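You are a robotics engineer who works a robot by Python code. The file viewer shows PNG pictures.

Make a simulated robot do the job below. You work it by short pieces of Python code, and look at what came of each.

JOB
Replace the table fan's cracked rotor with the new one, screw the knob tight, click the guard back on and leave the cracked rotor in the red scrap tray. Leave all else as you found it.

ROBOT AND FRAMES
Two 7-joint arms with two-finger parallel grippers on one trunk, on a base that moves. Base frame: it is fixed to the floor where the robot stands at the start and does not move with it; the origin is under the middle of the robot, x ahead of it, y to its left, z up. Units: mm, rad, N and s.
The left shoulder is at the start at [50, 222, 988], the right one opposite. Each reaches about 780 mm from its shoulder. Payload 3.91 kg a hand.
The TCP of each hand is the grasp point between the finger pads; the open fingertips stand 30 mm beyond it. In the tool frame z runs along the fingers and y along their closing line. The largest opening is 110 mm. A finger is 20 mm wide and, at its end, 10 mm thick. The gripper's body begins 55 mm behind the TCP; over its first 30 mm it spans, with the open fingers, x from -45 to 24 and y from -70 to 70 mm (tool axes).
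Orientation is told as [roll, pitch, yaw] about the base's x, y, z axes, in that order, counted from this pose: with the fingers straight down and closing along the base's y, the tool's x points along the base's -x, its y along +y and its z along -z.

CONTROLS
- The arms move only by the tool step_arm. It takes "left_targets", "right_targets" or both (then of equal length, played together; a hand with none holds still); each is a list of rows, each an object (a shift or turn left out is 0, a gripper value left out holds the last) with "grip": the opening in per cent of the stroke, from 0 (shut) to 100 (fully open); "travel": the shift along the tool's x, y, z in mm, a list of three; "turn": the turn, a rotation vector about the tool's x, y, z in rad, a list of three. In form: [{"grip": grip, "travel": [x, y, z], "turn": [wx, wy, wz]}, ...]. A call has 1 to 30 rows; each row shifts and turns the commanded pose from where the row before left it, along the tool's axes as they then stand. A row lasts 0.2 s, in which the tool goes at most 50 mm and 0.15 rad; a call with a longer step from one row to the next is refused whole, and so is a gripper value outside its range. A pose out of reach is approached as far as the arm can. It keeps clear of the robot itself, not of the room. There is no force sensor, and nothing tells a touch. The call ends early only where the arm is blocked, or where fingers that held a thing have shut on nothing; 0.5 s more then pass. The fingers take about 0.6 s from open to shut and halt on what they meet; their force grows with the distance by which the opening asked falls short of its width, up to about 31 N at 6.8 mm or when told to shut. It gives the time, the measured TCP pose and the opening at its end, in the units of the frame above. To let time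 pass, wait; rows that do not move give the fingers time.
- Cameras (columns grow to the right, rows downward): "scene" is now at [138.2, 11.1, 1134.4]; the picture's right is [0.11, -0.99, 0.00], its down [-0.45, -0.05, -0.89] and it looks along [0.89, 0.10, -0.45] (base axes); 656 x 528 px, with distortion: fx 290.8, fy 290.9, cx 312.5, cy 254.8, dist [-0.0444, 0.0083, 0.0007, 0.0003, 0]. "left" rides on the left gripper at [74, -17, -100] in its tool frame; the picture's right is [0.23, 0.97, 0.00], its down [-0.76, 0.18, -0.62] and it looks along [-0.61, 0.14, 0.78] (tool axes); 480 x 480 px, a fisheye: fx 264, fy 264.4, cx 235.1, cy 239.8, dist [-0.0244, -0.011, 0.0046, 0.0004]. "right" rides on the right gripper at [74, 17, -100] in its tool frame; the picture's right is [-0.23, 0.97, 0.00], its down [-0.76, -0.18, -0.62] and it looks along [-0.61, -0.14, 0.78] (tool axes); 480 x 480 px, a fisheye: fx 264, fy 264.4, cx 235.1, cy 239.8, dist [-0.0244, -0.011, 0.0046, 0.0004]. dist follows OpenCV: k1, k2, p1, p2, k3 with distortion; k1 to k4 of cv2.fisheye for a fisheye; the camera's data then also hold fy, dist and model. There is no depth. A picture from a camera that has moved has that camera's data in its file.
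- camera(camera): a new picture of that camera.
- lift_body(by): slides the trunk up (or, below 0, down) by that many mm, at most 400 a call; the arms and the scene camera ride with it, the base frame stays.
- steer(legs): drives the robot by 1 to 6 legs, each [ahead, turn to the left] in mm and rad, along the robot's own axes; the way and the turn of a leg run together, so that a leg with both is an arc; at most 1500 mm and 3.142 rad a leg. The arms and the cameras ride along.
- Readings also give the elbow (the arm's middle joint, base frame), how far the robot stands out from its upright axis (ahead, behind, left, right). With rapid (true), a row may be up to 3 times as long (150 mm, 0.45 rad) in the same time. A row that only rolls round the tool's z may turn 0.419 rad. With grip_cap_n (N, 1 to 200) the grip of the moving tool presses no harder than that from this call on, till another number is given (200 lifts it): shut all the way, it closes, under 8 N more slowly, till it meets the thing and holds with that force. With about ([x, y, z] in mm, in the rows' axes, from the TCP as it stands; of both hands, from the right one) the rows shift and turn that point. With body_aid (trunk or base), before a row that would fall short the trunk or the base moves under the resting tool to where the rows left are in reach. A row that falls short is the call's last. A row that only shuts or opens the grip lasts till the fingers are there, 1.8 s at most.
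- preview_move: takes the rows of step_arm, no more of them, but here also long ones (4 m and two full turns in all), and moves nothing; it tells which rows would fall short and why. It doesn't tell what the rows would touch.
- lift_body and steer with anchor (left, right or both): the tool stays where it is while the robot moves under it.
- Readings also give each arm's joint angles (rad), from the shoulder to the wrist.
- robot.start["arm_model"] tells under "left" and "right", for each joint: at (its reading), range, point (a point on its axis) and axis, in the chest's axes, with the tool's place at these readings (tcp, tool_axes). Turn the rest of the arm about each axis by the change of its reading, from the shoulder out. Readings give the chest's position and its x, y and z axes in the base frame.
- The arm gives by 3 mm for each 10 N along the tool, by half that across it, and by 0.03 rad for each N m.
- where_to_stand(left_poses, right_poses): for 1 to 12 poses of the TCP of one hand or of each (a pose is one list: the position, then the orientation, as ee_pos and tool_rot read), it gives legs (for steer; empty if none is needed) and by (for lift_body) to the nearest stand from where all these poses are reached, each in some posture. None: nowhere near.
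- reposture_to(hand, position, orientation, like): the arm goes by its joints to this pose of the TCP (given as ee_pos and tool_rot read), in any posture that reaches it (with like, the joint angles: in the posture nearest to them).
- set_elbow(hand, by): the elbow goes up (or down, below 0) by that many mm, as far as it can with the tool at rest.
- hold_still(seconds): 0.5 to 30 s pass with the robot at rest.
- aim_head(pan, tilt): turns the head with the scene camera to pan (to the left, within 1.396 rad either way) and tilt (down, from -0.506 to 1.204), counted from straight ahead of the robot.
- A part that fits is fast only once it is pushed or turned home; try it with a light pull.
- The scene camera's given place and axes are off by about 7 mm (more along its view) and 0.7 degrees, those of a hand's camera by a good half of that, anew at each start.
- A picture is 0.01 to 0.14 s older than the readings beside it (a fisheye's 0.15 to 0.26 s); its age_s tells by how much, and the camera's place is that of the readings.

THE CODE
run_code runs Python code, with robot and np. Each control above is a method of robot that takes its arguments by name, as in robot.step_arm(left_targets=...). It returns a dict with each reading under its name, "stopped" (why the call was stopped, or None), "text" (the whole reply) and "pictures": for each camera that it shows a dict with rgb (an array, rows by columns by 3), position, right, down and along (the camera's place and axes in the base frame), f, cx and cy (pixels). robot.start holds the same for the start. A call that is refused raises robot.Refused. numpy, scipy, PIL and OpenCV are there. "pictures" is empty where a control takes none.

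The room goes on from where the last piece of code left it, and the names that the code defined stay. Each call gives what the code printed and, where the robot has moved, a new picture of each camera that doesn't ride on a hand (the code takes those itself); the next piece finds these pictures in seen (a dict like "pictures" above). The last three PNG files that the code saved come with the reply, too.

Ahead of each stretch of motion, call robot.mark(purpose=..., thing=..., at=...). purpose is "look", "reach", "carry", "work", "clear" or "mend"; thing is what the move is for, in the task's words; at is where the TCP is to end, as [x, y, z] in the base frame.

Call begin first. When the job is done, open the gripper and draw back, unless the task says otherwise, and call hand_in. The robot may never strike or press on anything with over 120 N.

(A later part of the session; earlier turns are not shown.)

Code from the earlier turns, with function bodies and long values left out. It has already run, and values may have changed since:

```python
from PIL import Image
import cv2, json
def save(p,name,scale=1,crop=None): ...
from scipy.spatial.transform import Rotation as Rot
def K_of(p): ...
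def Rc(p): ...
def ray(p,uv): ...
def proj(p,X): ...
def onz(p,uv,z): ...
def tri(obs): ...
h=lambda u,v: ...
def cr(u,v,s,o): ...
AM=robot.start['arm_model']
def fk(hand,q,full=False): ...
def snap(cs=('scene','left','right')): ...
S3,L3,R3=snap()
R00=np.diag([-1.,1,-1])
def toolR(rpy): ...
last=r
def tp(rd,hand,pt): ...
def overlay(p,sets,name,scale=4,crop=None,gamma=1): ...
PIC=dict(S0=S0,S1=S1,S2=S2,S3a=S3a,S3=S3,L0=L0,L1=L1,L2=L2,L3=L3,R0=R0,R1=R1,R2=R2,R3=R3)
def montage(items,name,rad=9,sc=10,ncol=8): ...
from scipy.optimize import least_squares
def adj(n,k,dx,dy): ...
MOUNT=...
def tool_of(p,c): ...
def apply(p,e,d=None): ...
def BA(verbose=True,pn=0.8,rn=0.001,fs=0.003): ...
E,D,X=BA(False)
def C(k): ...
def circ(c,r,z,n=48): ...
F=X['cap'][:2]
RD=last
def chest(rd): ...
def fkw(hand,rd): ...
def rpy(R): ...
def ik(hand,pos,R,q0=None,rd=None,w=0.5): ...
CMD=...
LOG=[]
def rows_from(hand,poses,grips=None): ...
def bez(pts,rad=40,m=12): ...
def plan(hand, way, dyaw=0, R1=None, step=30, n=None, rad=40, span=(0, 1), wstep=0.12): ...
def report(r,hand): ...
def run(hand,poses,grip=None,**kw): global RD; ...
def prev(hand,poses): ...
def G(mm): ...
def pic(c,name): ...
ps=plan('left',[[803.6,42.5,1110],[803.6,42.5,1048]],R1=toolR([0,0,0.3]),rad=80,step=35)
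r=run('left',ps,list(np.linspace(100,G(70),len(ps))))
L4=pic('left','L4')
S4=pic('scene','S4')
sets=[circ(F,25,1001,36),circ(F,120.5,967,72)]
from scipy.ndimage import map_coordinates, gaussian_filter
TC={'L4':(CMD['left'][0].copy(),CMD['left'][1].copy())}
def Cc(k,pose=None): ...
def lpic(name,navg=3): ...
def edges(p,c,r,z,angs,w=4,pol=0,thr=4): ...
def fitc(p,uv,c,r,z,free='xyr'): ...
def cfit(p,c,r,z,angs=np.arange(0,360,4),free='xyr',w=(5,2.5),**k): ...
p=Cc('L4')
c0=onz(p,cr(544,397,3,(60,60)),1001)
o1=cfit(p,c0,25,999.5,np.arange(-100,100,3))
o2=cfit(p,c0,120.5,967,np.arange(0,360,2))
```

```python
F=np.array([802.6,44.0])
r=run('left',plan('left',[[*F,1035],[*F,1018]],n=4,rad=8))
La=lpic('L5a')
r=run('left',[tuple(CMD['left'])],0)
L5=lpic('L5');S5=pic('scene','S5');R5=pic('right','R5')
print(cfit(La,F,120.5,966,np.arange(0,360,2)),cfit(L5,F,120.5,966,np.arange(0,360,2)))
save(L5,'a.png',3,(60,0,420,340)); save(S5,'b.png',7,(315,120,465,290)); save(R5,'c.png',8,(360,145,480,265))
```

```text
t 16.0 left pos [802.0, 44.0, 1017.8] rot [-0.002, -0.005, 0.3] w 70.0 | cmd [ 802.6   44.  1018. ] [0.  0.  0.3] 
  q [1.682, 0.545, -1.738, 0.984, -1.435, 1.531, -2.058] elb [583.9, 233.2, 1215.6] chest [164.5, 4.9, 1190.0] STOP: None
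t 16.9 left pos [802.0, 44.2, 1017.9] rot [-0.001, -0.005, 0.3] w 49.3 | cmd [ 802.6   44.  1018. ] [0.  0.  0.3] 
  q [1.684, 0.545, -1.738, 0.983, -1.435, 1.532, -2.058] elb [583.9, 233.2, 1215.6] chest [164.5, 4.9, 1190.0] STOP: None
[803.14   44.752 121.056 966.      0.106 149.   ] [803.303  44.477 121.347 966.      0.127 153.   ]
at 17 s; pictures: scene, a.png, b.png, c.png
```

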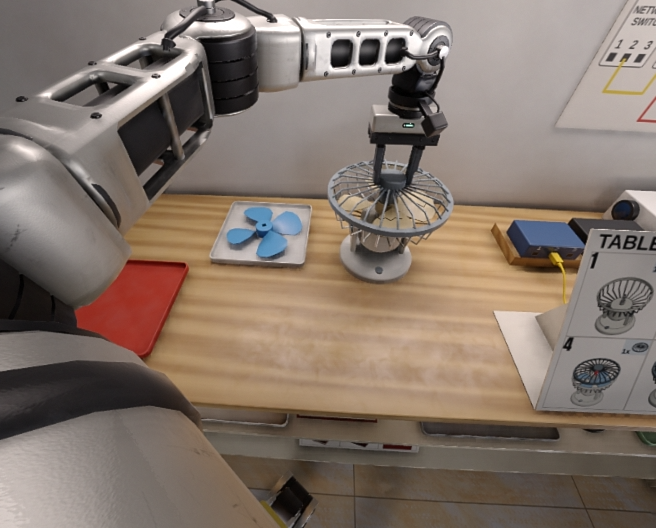

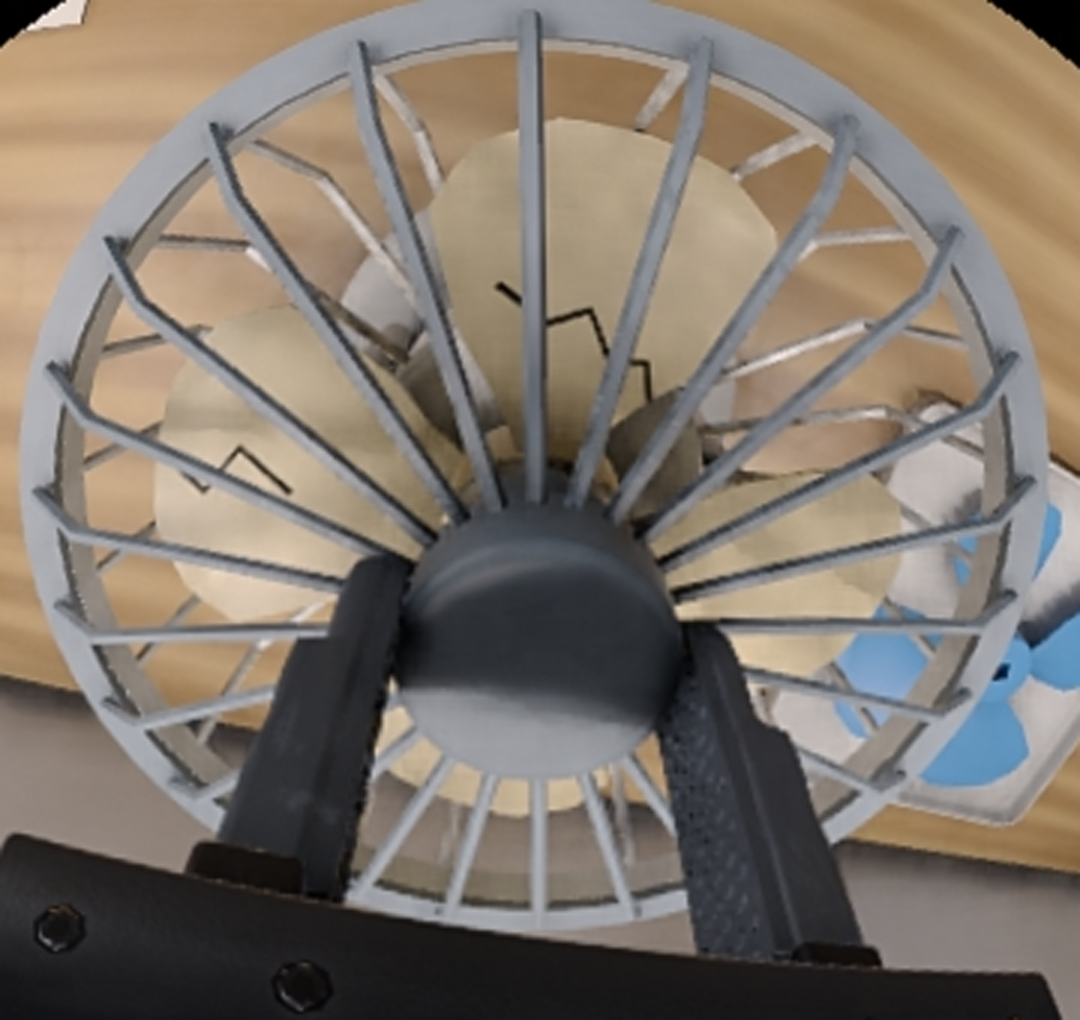

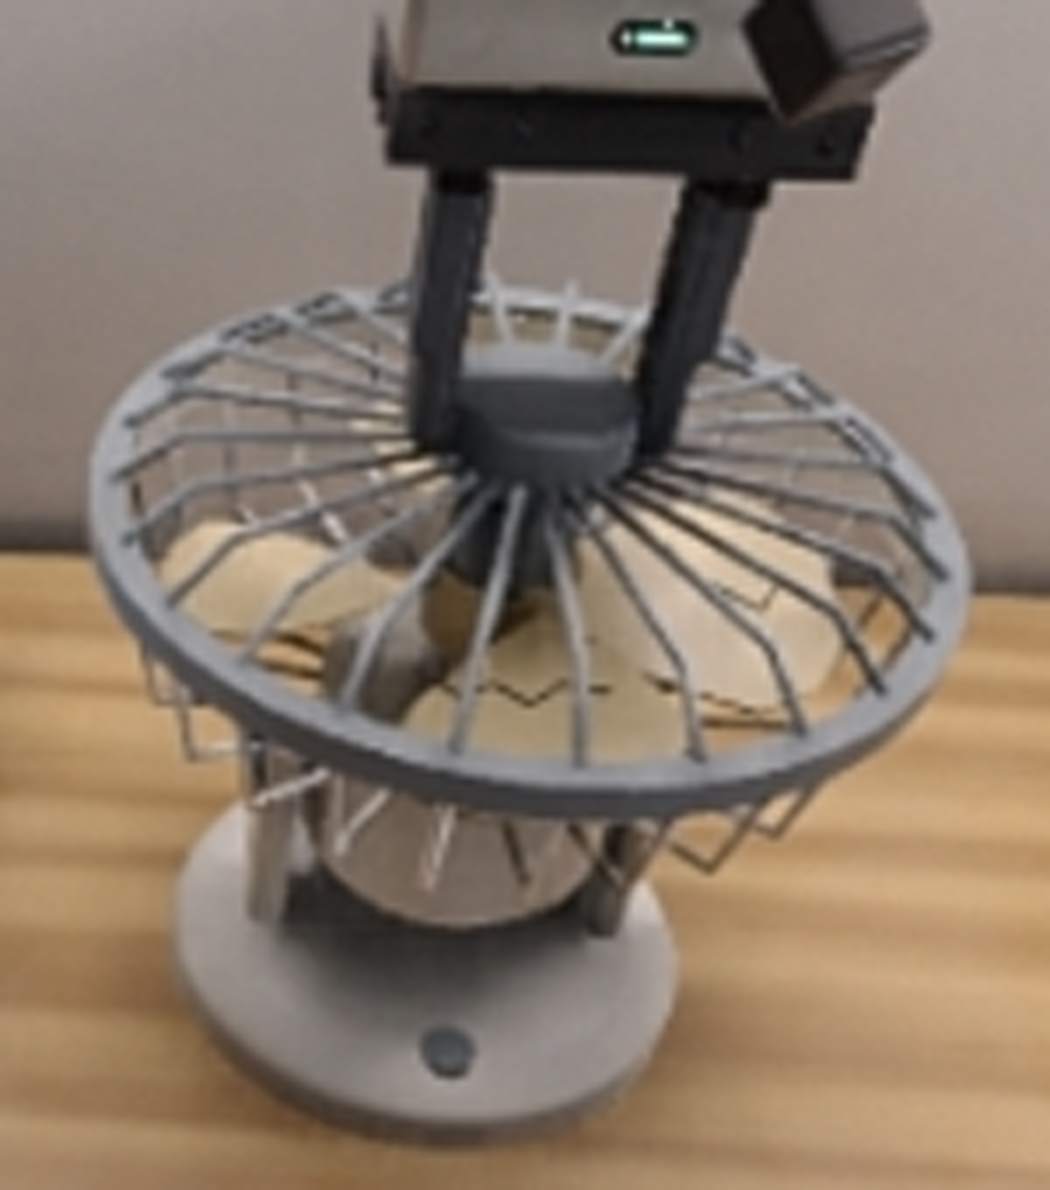

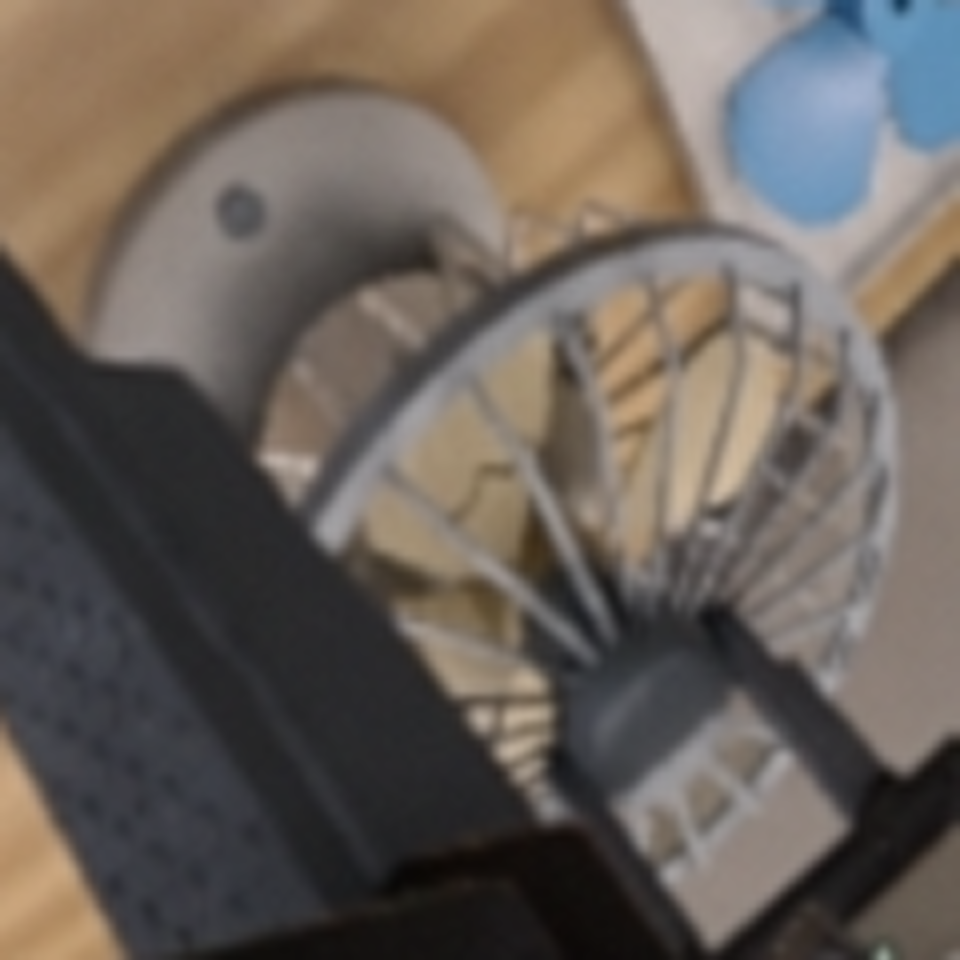

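```python
def shift(a,b,box):
    A=cv2.cvtColor(a['rgb'].astype(np.uint8),cv2.COLOR_RGB2GRAY).astype(np.float32);B=cv2.cvtColor(b['rgb'].astype(np.uint8),cv2.COLOR_RGB2GRAY).astype(np.float32)
    W=np.array([[1,0,box[0]],[0,1,box[1]]],np.float32)
    try: cc,W=cv2.findTransformECC(A[box[1]:box[3],box[0]:box[2]].copy(),B,W,cv2.MOTION_TRANSLATION,(3,100,1e-5),None,1)
    except cv2.error: return None
    return (W[:,2]-box[:2]).round(2)
BOX=dict(button=(368,260,390,284),base=(338,250,415,286),rim=(375,222,420,240),card=(580,270,640,400),tray=(208,250,310,270))
def shifts(a,b): print({k:shift(a,b,v) for k,v in BOX.items()})
robot.mark(purpose='work',thing='guard',at=[*F,1027])
r=run('left',plan('left',[[*F,1027]],n=6))
L6=lpic('L6');S6=pic('scene','S6');R6=pic('right','R6')
print(fkw('left',r)[0]);shifts(S5,S6);print(cfit(L6,F,121,975,np.arange(0,360,2),free='xyz'))
save(L6,'a.png',3,(60,0,420,340)); save(S6,'b.png',7,(315,120,465,290))
```

```text
t 18.4 left pos [802.4, 42.7, 1024.8] rot [-0.001, -0.005, 0.3] w 49.3 | cmd [ 802.6   44.  1027. ] [0.  0.  0.3] 
  q [1.698, 0.543, -1.733, 0.977, -1.431, 1.55, -2.059] elb [585.3, 234.3, 1220.4] chest [164.5, 4.9, 1190.0] STOP: None
[ 802.833   44.002 1027.979]
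{'button': array([-0.01,  0.02]), 'base': array([-0.02,  0.03]), 'rim': array([ 0.9 , -3.59]), 'card': array([-0.03,  0.01]), 'tray': array([-0.02,  0.  ])}
[803.316  44.373 121.    975.442   0.104 155.   ]
at 18 s; pictures: scene, a.png, b.png
```

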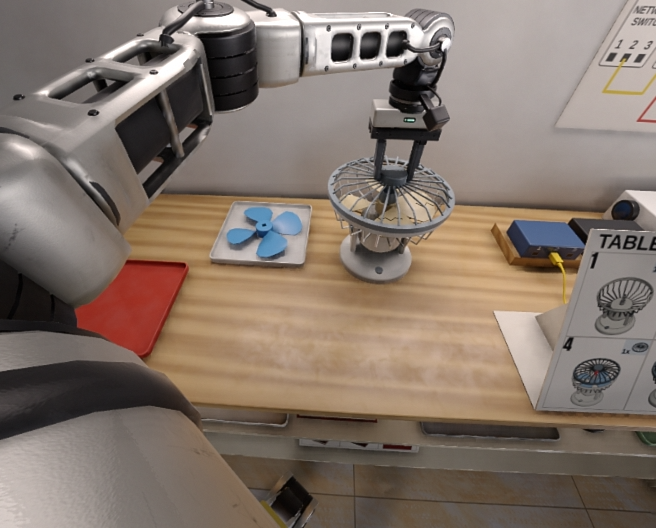

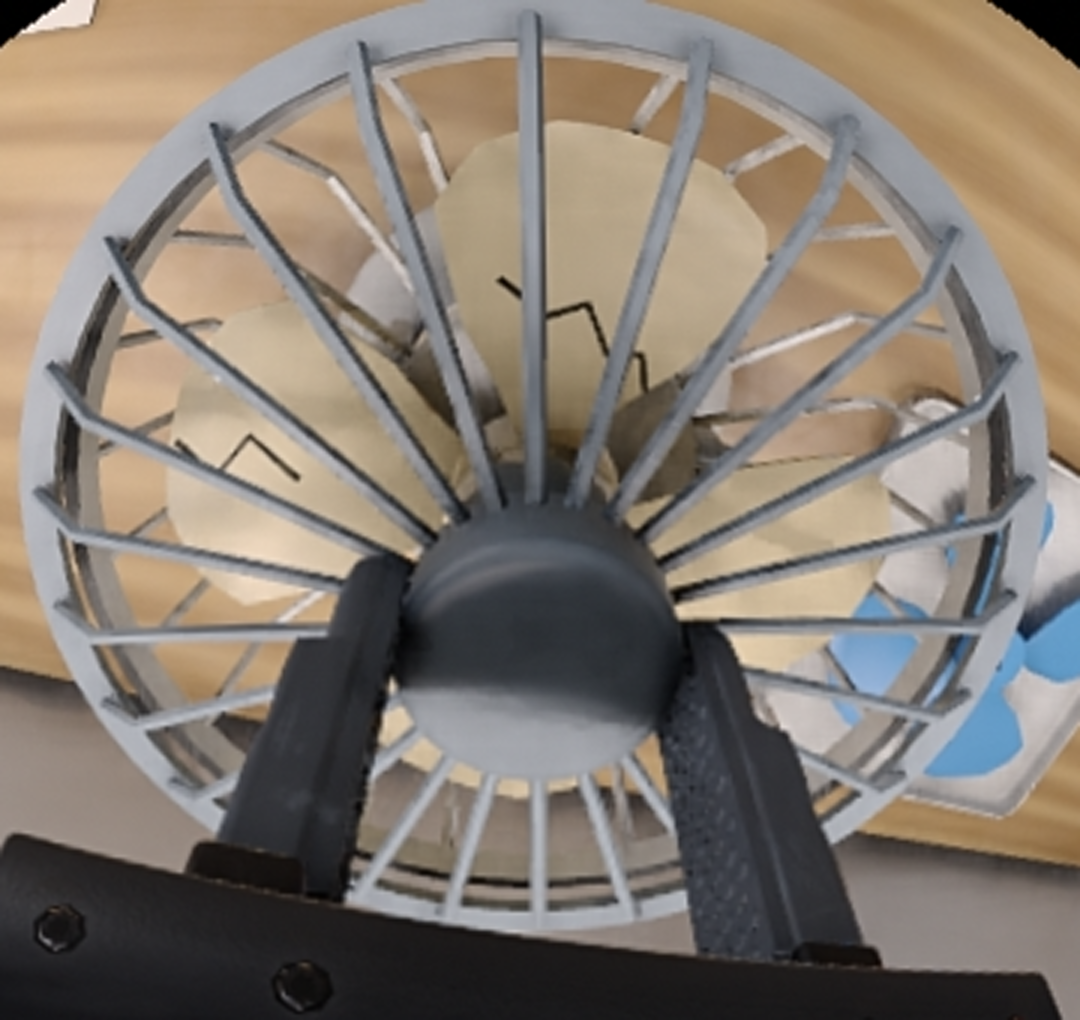

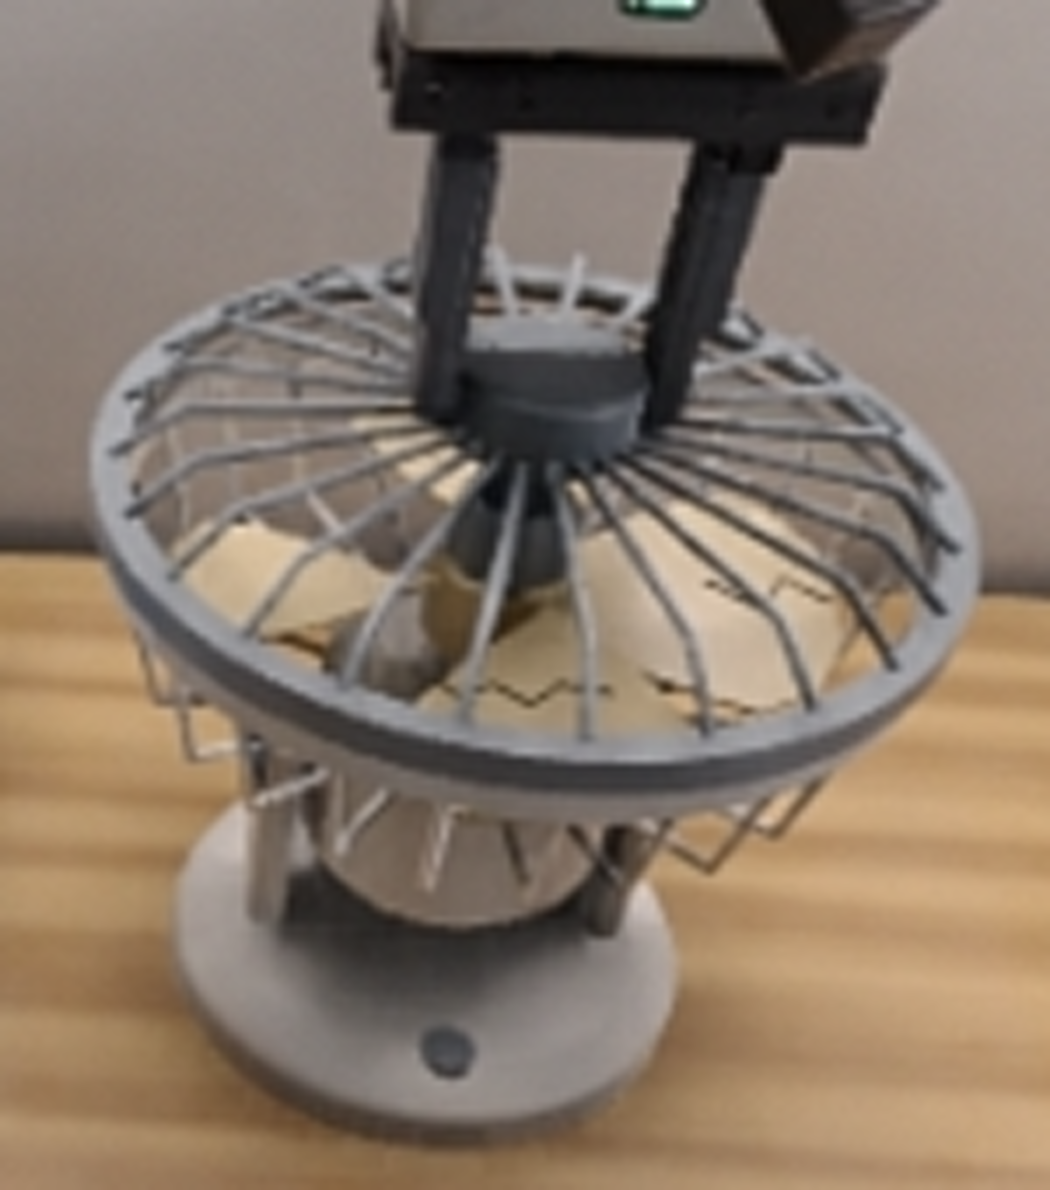

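```python
GP=np.array([543,231.]); KP=np.array([612,45.])
overlay(S6,[circ(GP,121,782),circ(KP,17,782,12)],'a.png',2)
psG=plan('left',[[*F,1072],[*GP,1072],[*GP,856]],rad=[25,70],step=35)
prev('left',psG)
print([ (round(np.linalg.norm(p[:2]-F)),round(p[2]-63)) for p,_ in psG])
S3c=C('S3');print('red',onz(C('L2'),[h(644,139),h(826,182),h(789,356),h(620,340)],796))
```

```text
every row is in reach
[(0, 968), (0, 981), (5, 1001), (33, 1009), (67, 1009), (101, 1009), (135, 1009), (169, 1009), (203, 1009), (237, 1009), (271, 1007), (301, 992), (317, 963), (320, 929), (320, 895), (320, 861), (320, 831), (320, 810), (320, 797), (320, 793)]
red [[410.994 380.257 796.   ]
 [344.864 590.913 796.   ]
 [556.273 655.271 796.   ]
 [621.323 441.58  796.   ]]
at 18 s; pictures: scene, a.png
```

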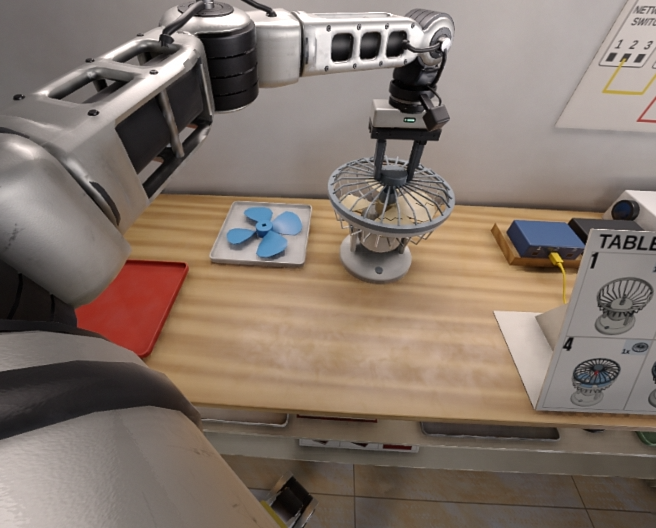

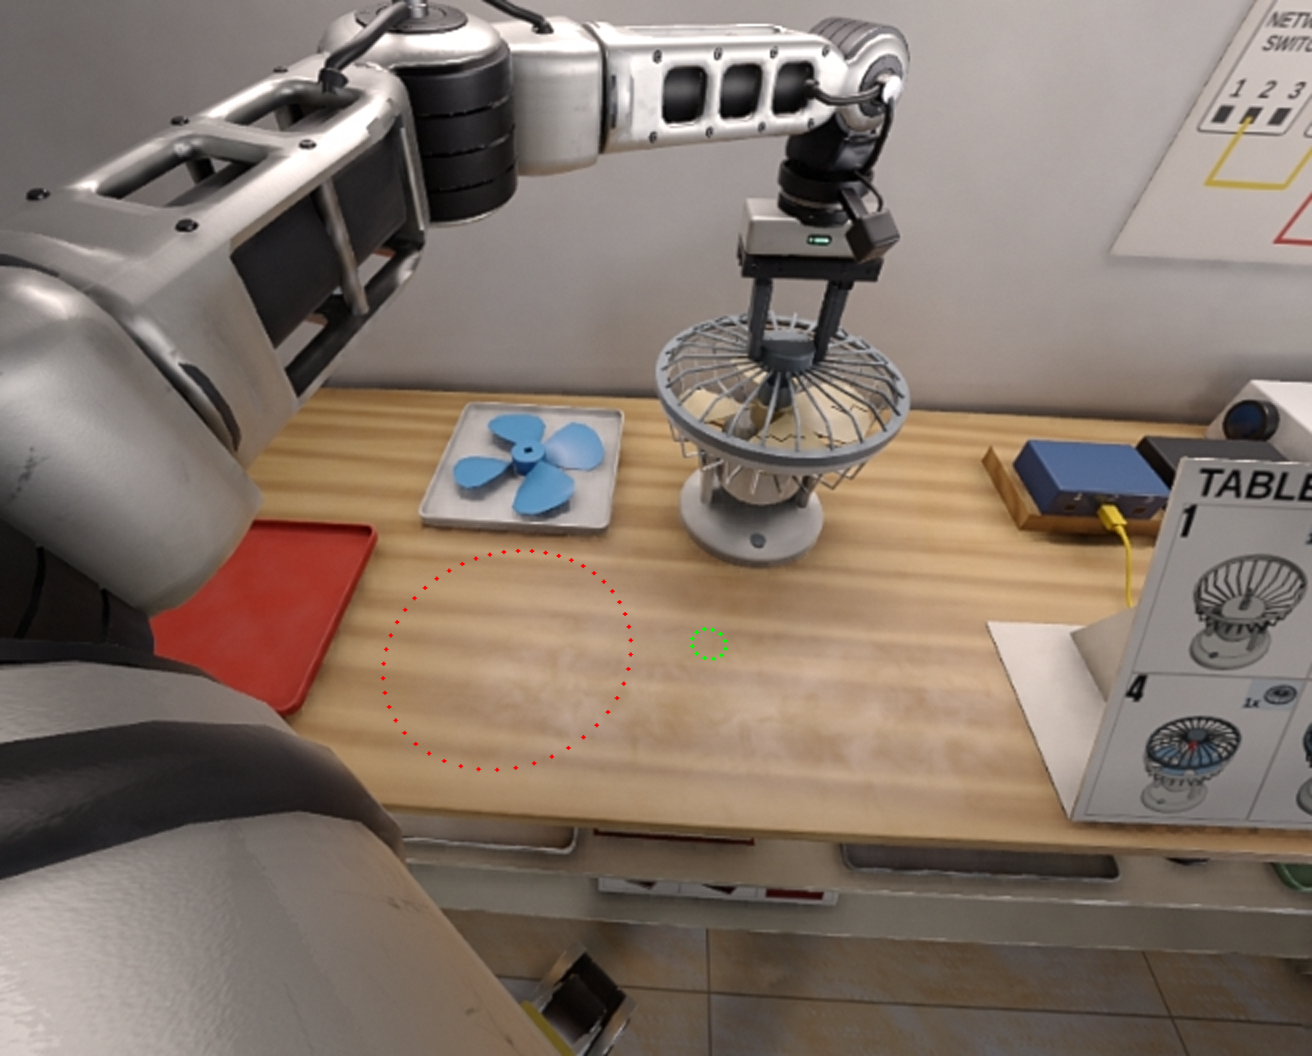

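```python
robot.mark(purpose='carry',thing='guard',at=[*GP,844.5])
Rg=CMD['left'][1].copy()
ps=psG[:-1]+[(np.array([*GP,z]),Rg) for z in (852,847.5,845.5,844.5)]
r=run('left',ps)
L7=lpic('L7');S7=pic('scene','S7');R7=pic('right','R7')
print(fkw('left',r)[0]);print(cfit(L7,GP+[.7,.5],121,793,np.arange(0,360,2),free='xyz'),cfit(S7,GP,121,793,np.arange(0,360,2),free='xyz',w=(2,1.5)))
save(L7,'a.png',3,(60,0,420,340)); save(S7,'b.png',5,(170,150,470,410)); save(R7,'c.png',4,(280,0,480,265))
```

```text
t 23.2 left pos [542.2, 231.7, 844.2] rot [0.0, 0.001, 0.3] w 49.3 | cmd [543.  231.  844.5] [0.  0.  0.3] 
  q [1.384, 1.485, -2.002, 2.204, -1.983, 1.094, -1.662] elb [430.1, 455.0, 1173.8] chest [164.5, 5.0, 1190.0] STOP: None
[543.914 231.19  844.836]
[543.738 231.4   121.    792.885   0.116 155.   ] [545.756 230.877 121.    792.195   0.183 160.   ]
at 23 s; pictures: scene, a.png, b.png, c.png
```

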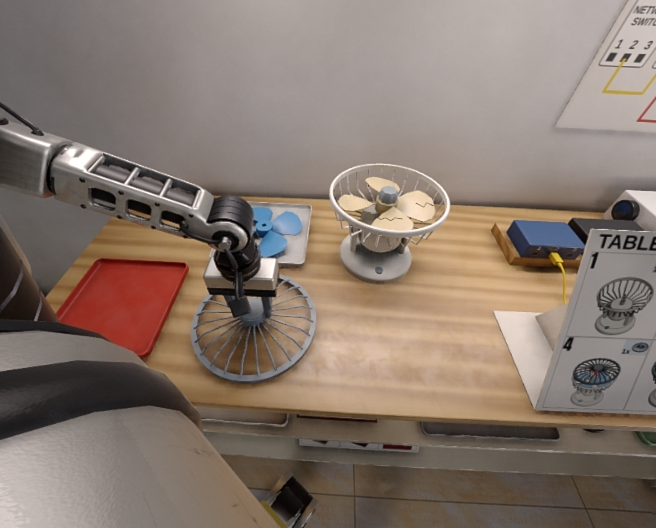

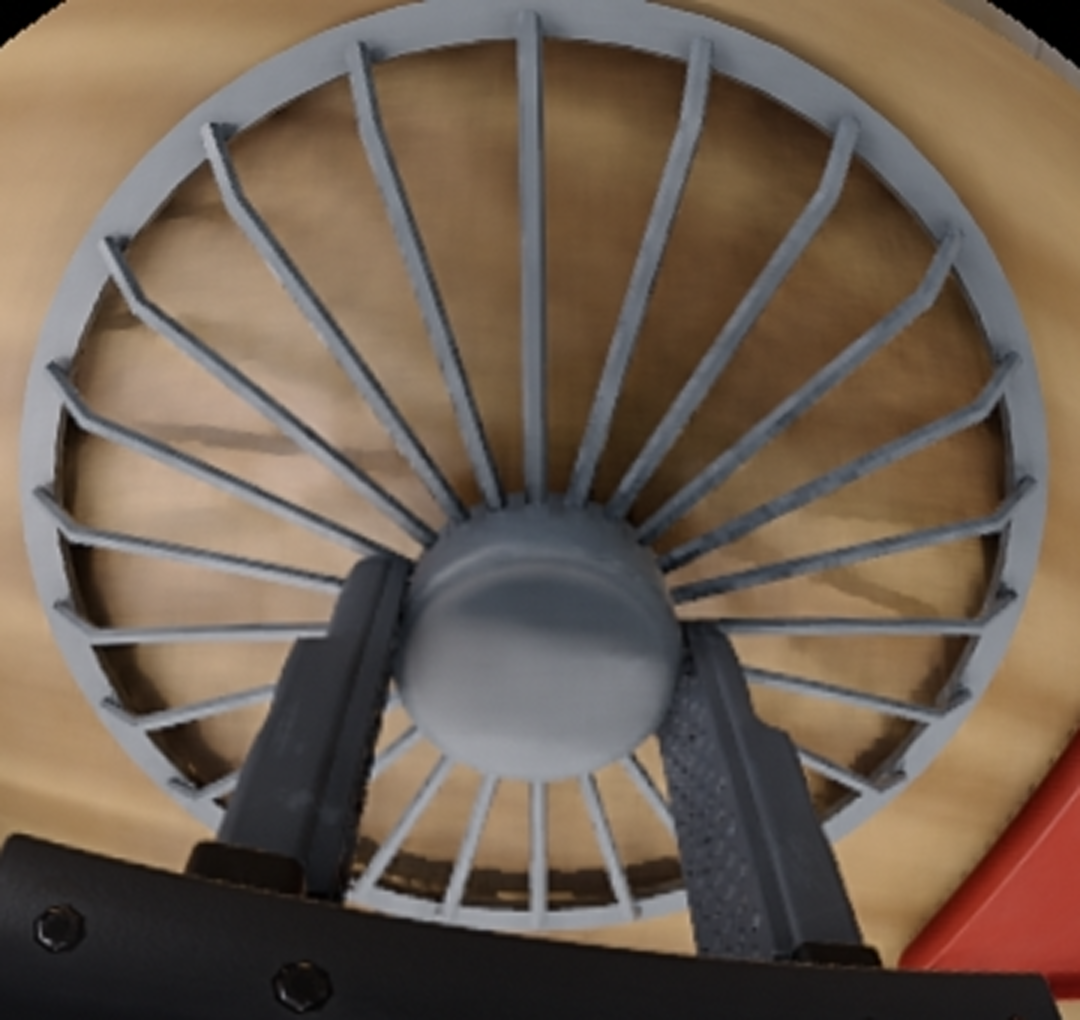

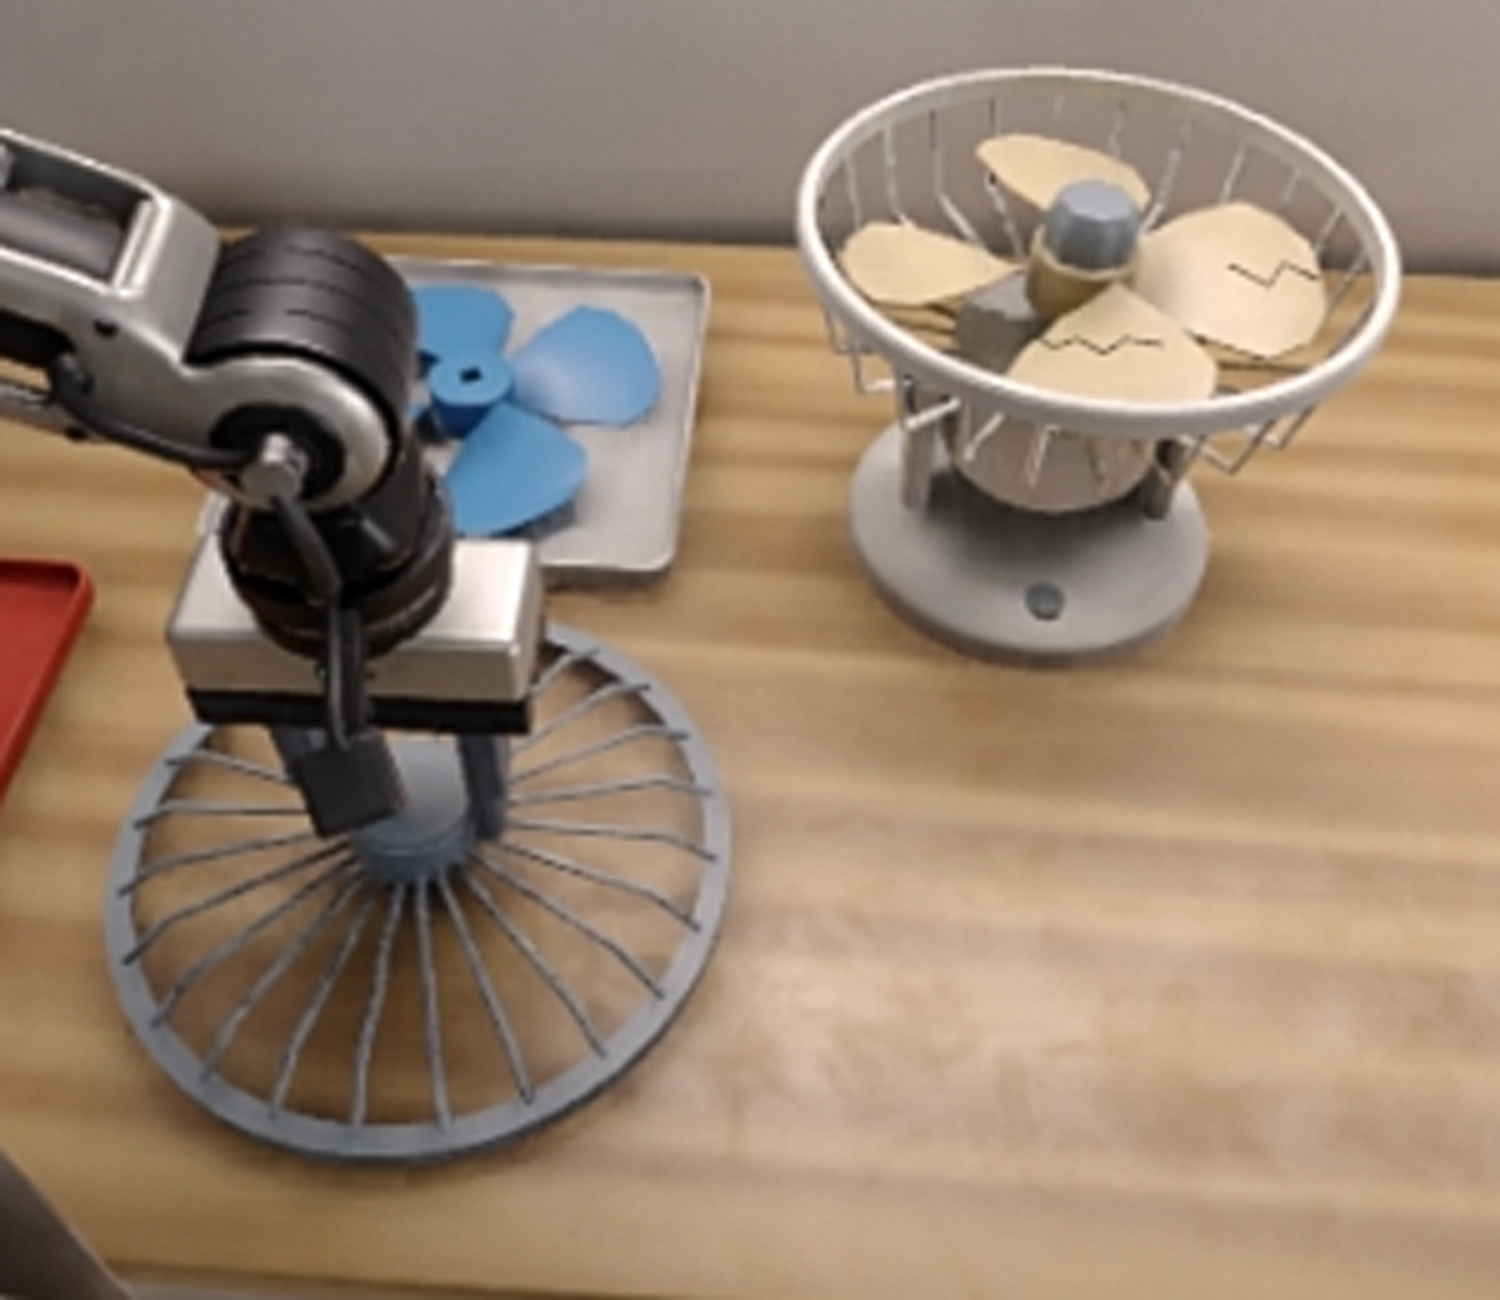

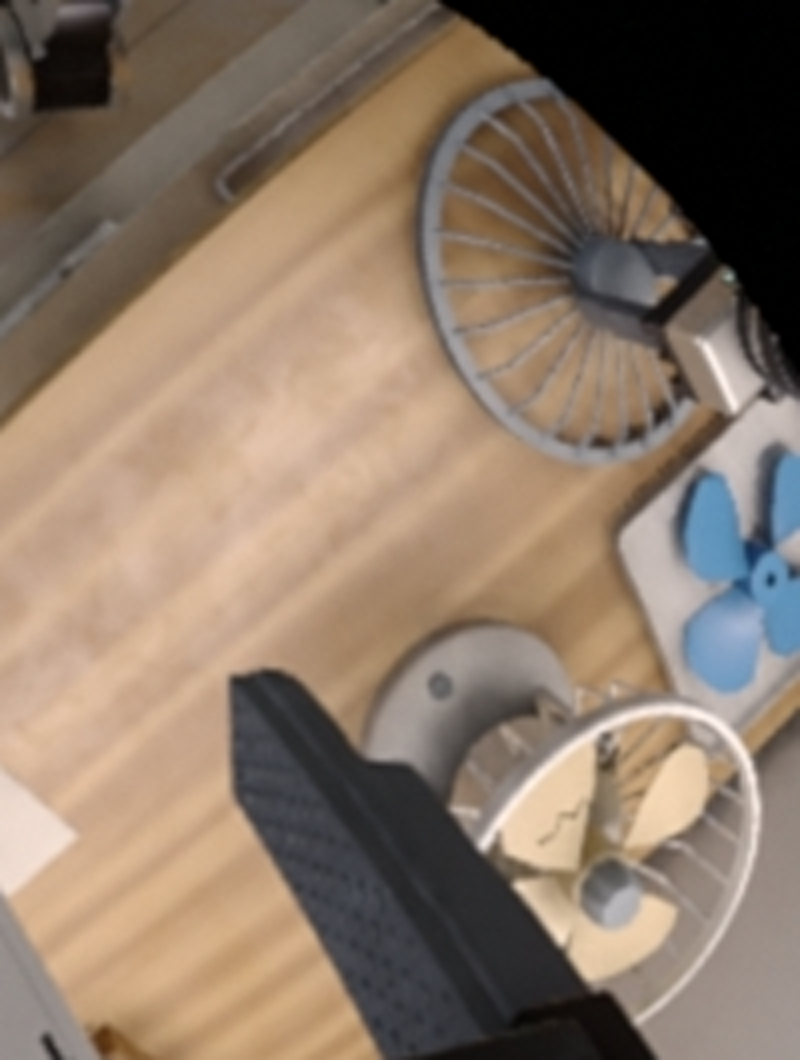

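```python
def zaxis(p,uv,c):
    d=ray(p,uv);o=p['position'];t=((np.array(c)-o[:2])@d[:2])/(d[:2]@d[:2]);return o+t*d
print('knob top',zaxis(S7,cr(1097,200,5,(170,150)),[803.8,42.7]),zaxis(R7,cr(620,908,4,(280,0)),[803.8,42.7]))
robot.mark(purpose='clear',thing='guard',at=[*GP,900])
r=run('left',[tuple(CMD['left'])],G(64))
L8=lpic('L8',1); gfit=cfit(L8,GP+[.7,.5],121,793,np.arange(0,360,2),free='xyz'); print(gfit)
robot.mark(purpose='reach',thing='knob',at=[*F,985])
ps=plan('left',[[*GP,1040],[803,44.5,1035],[803,44.5,1015]],R1=toolR([0,0,-0.2]),rad=[130,19],step=42,span=(0.15,1))
r=run('left',ps,[None]*4+[G(56)]*(len(ps)-4))
L9=lpic('L9');S9=pic('scene','S9');R9=pic('right','R9')
save(L9,'a.png',3,(60,0,420,340)); save(S9,'b.png',7,(315,120,465,290));save(L9,'c.png',10,(185,120,295,240))
```

```text
knob top [803.77   43.503 969.824] [804.304  41.665 969.98 ]
t 23.8 left pos [542.3, 231.7, 844.1] rot [-0.002, -0.001, 0.3] w 64.4 | cmd [543.  231.  844.5] [0.  0.  0.3] 
  q [1.384, 1.485, -2.002, 2.204, -1.983, 1.094, -1.662] elb [430.1, 455.0, 1173.8] chest [164.5, 4.9, 1190.0] STOP: None
[543.671 231.46  121.    790.916   0.108 151.   ]
t 27.2 left pos [803.8, 46.0, 1016.5] rot [0.005, -0.002, -0.203] w 55.4 | cmd [ 803.    44.5 1015. ] [ 0.   0.  -0.2] 
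  q [1.677, 0.539, -1.731, 0.969, -1.442, 1.536, -2.567] elb [585.2, 231.9, 1212.2] chest [163.6, 6.2, 1188.3] STOP: None
at 27 s; pictures: scene, a.png, b.png, c.png
```

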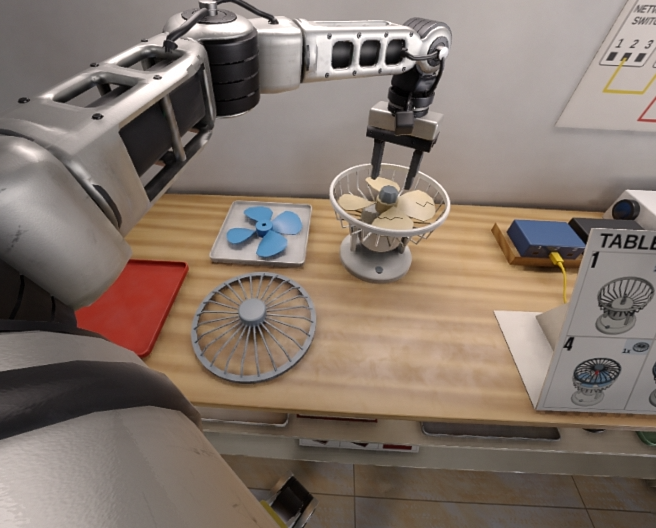

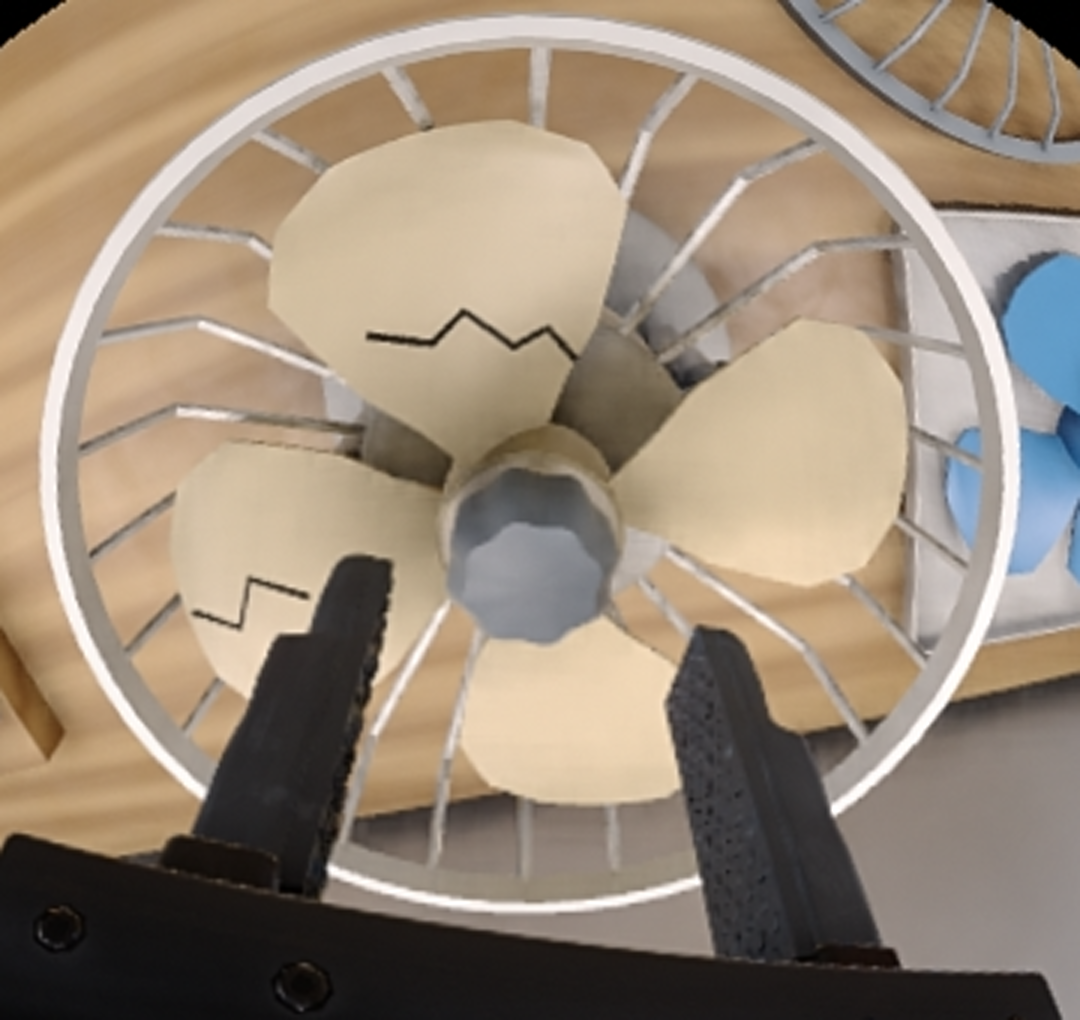

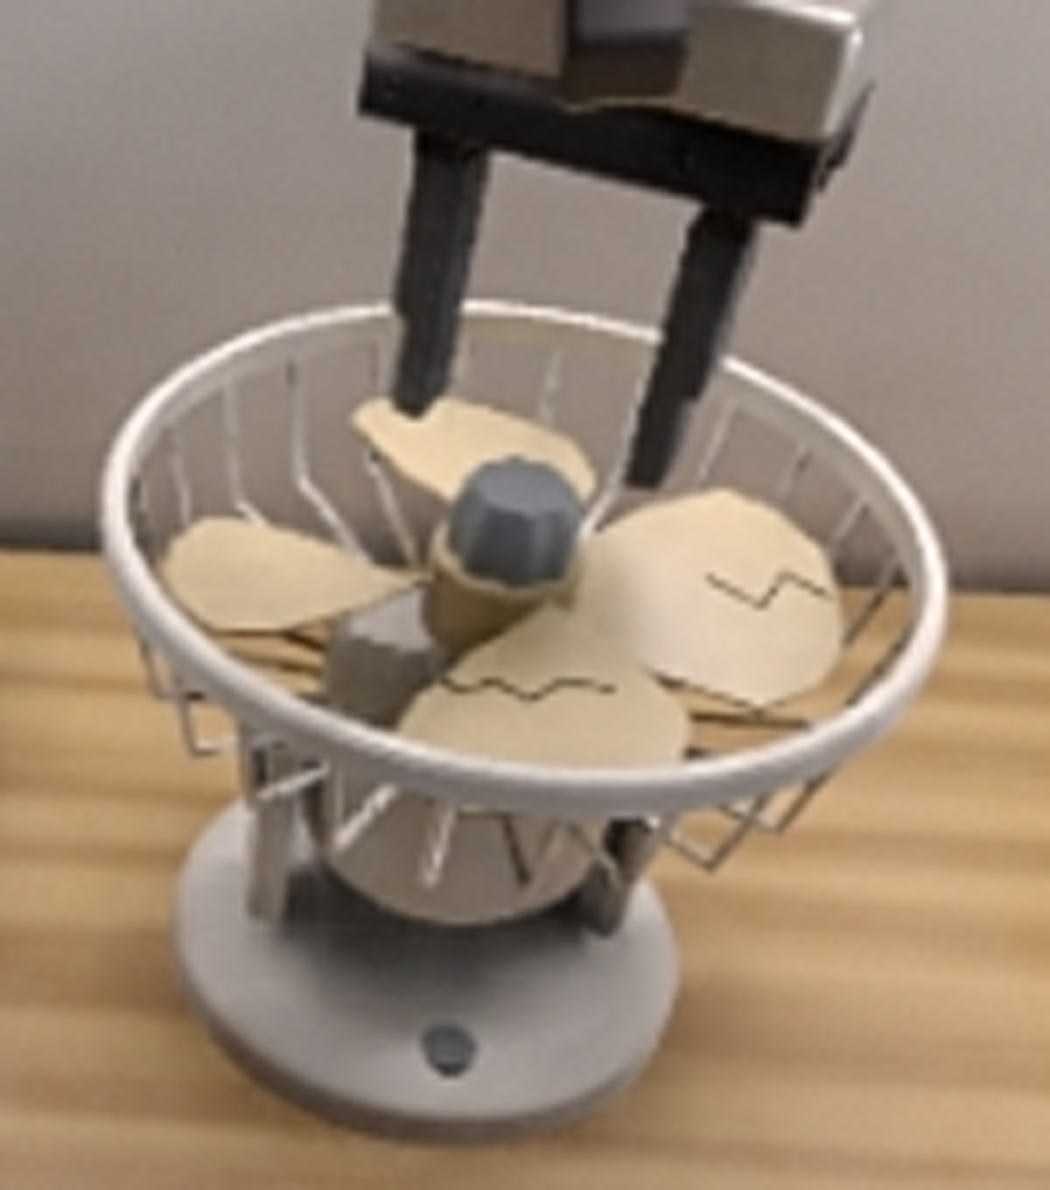

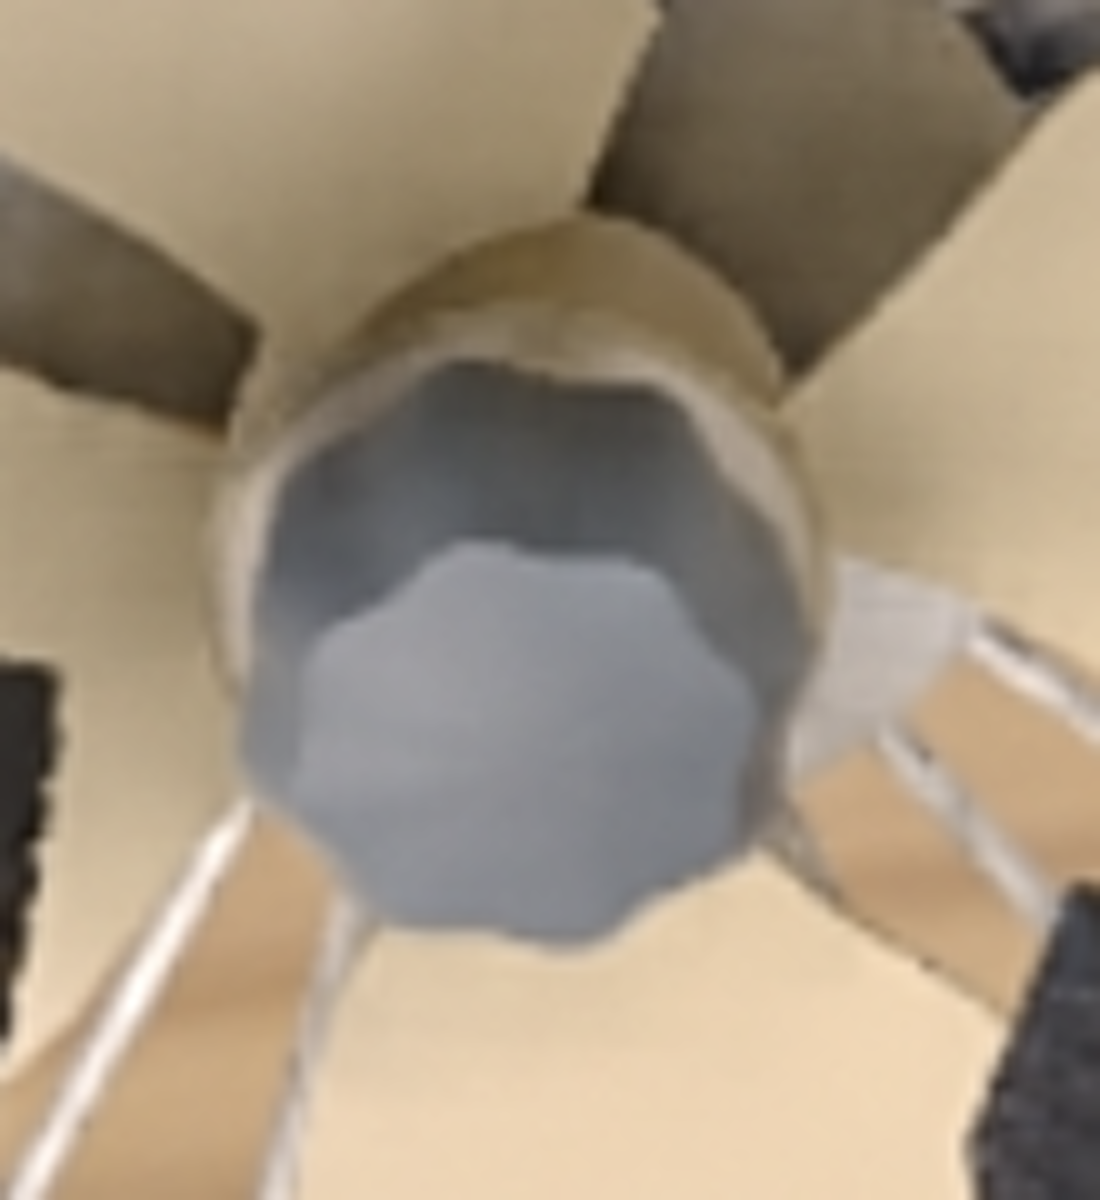

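```python
def topview(p,c,z,half=30,res=0.06,name=None,rings=(),gamma=1):
    n=int(2*half/res); g=(np.arange(n)-n/2+.5)*res
    Xg=np.stack([c[0]-g[:,None]+0*g[None,:],c[1]-g[None,:]+0*g[:,None],np.full((n,n),z)],-1)  # up=+x, left=+y
    uv=proj(p,Xg.reshape(-1,3)).reshape(n,n,2).astype(np.float32)
    src=(255*(p['rgb']/255.)**gamma).astype(np.uint8)
    im=cv2.remap(src,uv[...,0],uv[...,1],cv2.INTER_CUBIC)
    for rr in rings: cv2.circle(im,(n//2,n//2),int(rr/res),(255,0,0),1,cv2.LINE_AA)
    cv2.drawMarker(im,(n//2,n//2),(0,255,0),cv2.MARKER_CROSS,14)
    if name: Image.fromarray(im).save(name)
    return im
ring=cfit(L9,F,117,961,np.arange(0,360,2),w=(8,3),pol=-1);print('ring',ring)
for z in (957,961,964): print(z,cfit(L9,F,117,z,np.arange(0,360,2),w=(8,3),pol=-1),cfit(S7,F,117,z,np.arange(-90,110,2),w=(3,2),pol=-1))
lob=[cr(u,v,10,(185,120)) for u,v in [(478,540),(652,568),(752,700),(733,858),(572,950),(390,924),(290,795),(315,640)]]
Q=onz(L9,lob,970);kc=Q.mean(0);print(kc,np.linalg.norm(Q-kc,axis=1),np.degrees(np.arctan2(*(Q-kc)[:,1::-1].T))%45)
print('top',tri([(L9,proj(L9,kc)),(S9,cr(520,489,7,(315,120)))]))
for z in (945,947,949,951): print(z,fitc(L9,np.array([cr(u,v,10,(185,120)) for u,v in [(520,300),(400,325),(290,400),(212,530),(222,640),(700,350),(800,460),(828,560)]]),kc,20,z))
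for z in (945,947,949,951):
    Q=onz(L9,[cr(u,v,10,(185,120)) for u,v in [(455,358),(668,392),(295,468)]],z);print(np.linalg.norm((Q-kc)[:,:2],axis=1))
print('blade pts',tri([(L9,cr(466,313,3,(60,0))),(S9,cr(530,698,7,(315,120)))]),tri([(L9,cr(578,359,3,(60,0))),(S9,cr(440,675,7,(315,120)))]),tri([(L9,cr(368,336,3,(60,0))),(S9,cr(614,688,7,(315,120)))]))
topview(L9,kc,970,30,name='a.png',rings=(14,17))
topview(L9,kc,938,125,0.22,name='b.png',rings=(20,))
overlay(C('S0'),[circ(X['cap'],14,970,16),circ(X['cap'],17,964,16),circ(X['cap'],17,947,16),circ(X['cap'],20,947,24)],'c.png',16,(295,160,355,220),0.6);
```

```text
ring [803.066  43.287 115.167 961.      0.141 159.   ]
957 [805.177  43.37  118.264 957.      0.165 159.   ] [814.406  43.607 117.924 957.      0.3   100.   ]
961 [803.066  43.287 115.167 961.      0.141 159.   ] [808.172  43.337 116.533 961.      0.303 100.   ]
964 [801.473  43.212 112.838 964.      0.156 159.   ] [803.573  43.158 115.409 964.      0.347 100.   ]
[801.041  43.349 970.   ] [14.234 14.331 14.151 15.067 14.728 14.943 14.509 14.401] [12.403 15.414 16.421 16.855 14.206 13.035 13.824 15.165]
top (array([800.6,  43.6, 970.8]), array([0.2, 0.2]))
945 [802.071  43.444  21.195 945.      0.078   8.   ]
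947 [801.128  43.402  20.938 947.      0.077   8.   ]
949 [800.185  43.36   20.682 949.      0.076   8.   ]
951 [799.243  43.317  20.425 951.      0.076   8.   ]
[16.703 16.83  17.283]
[17.404 17.388 17.547]
[18.108 17.963 17.847]
[18.814 18.553 18.182]
blade pts (array([751.3,  27.5, 939. ]), array([0.5, 0.5])) (array([762.7,  52.6, 931.2]), array([0.1, 0.1])) (array([755.1,   7.2, 945.2]), array([0.9, 0.9]))
at 27 s; pictures: a.png, b.png, c.png
```

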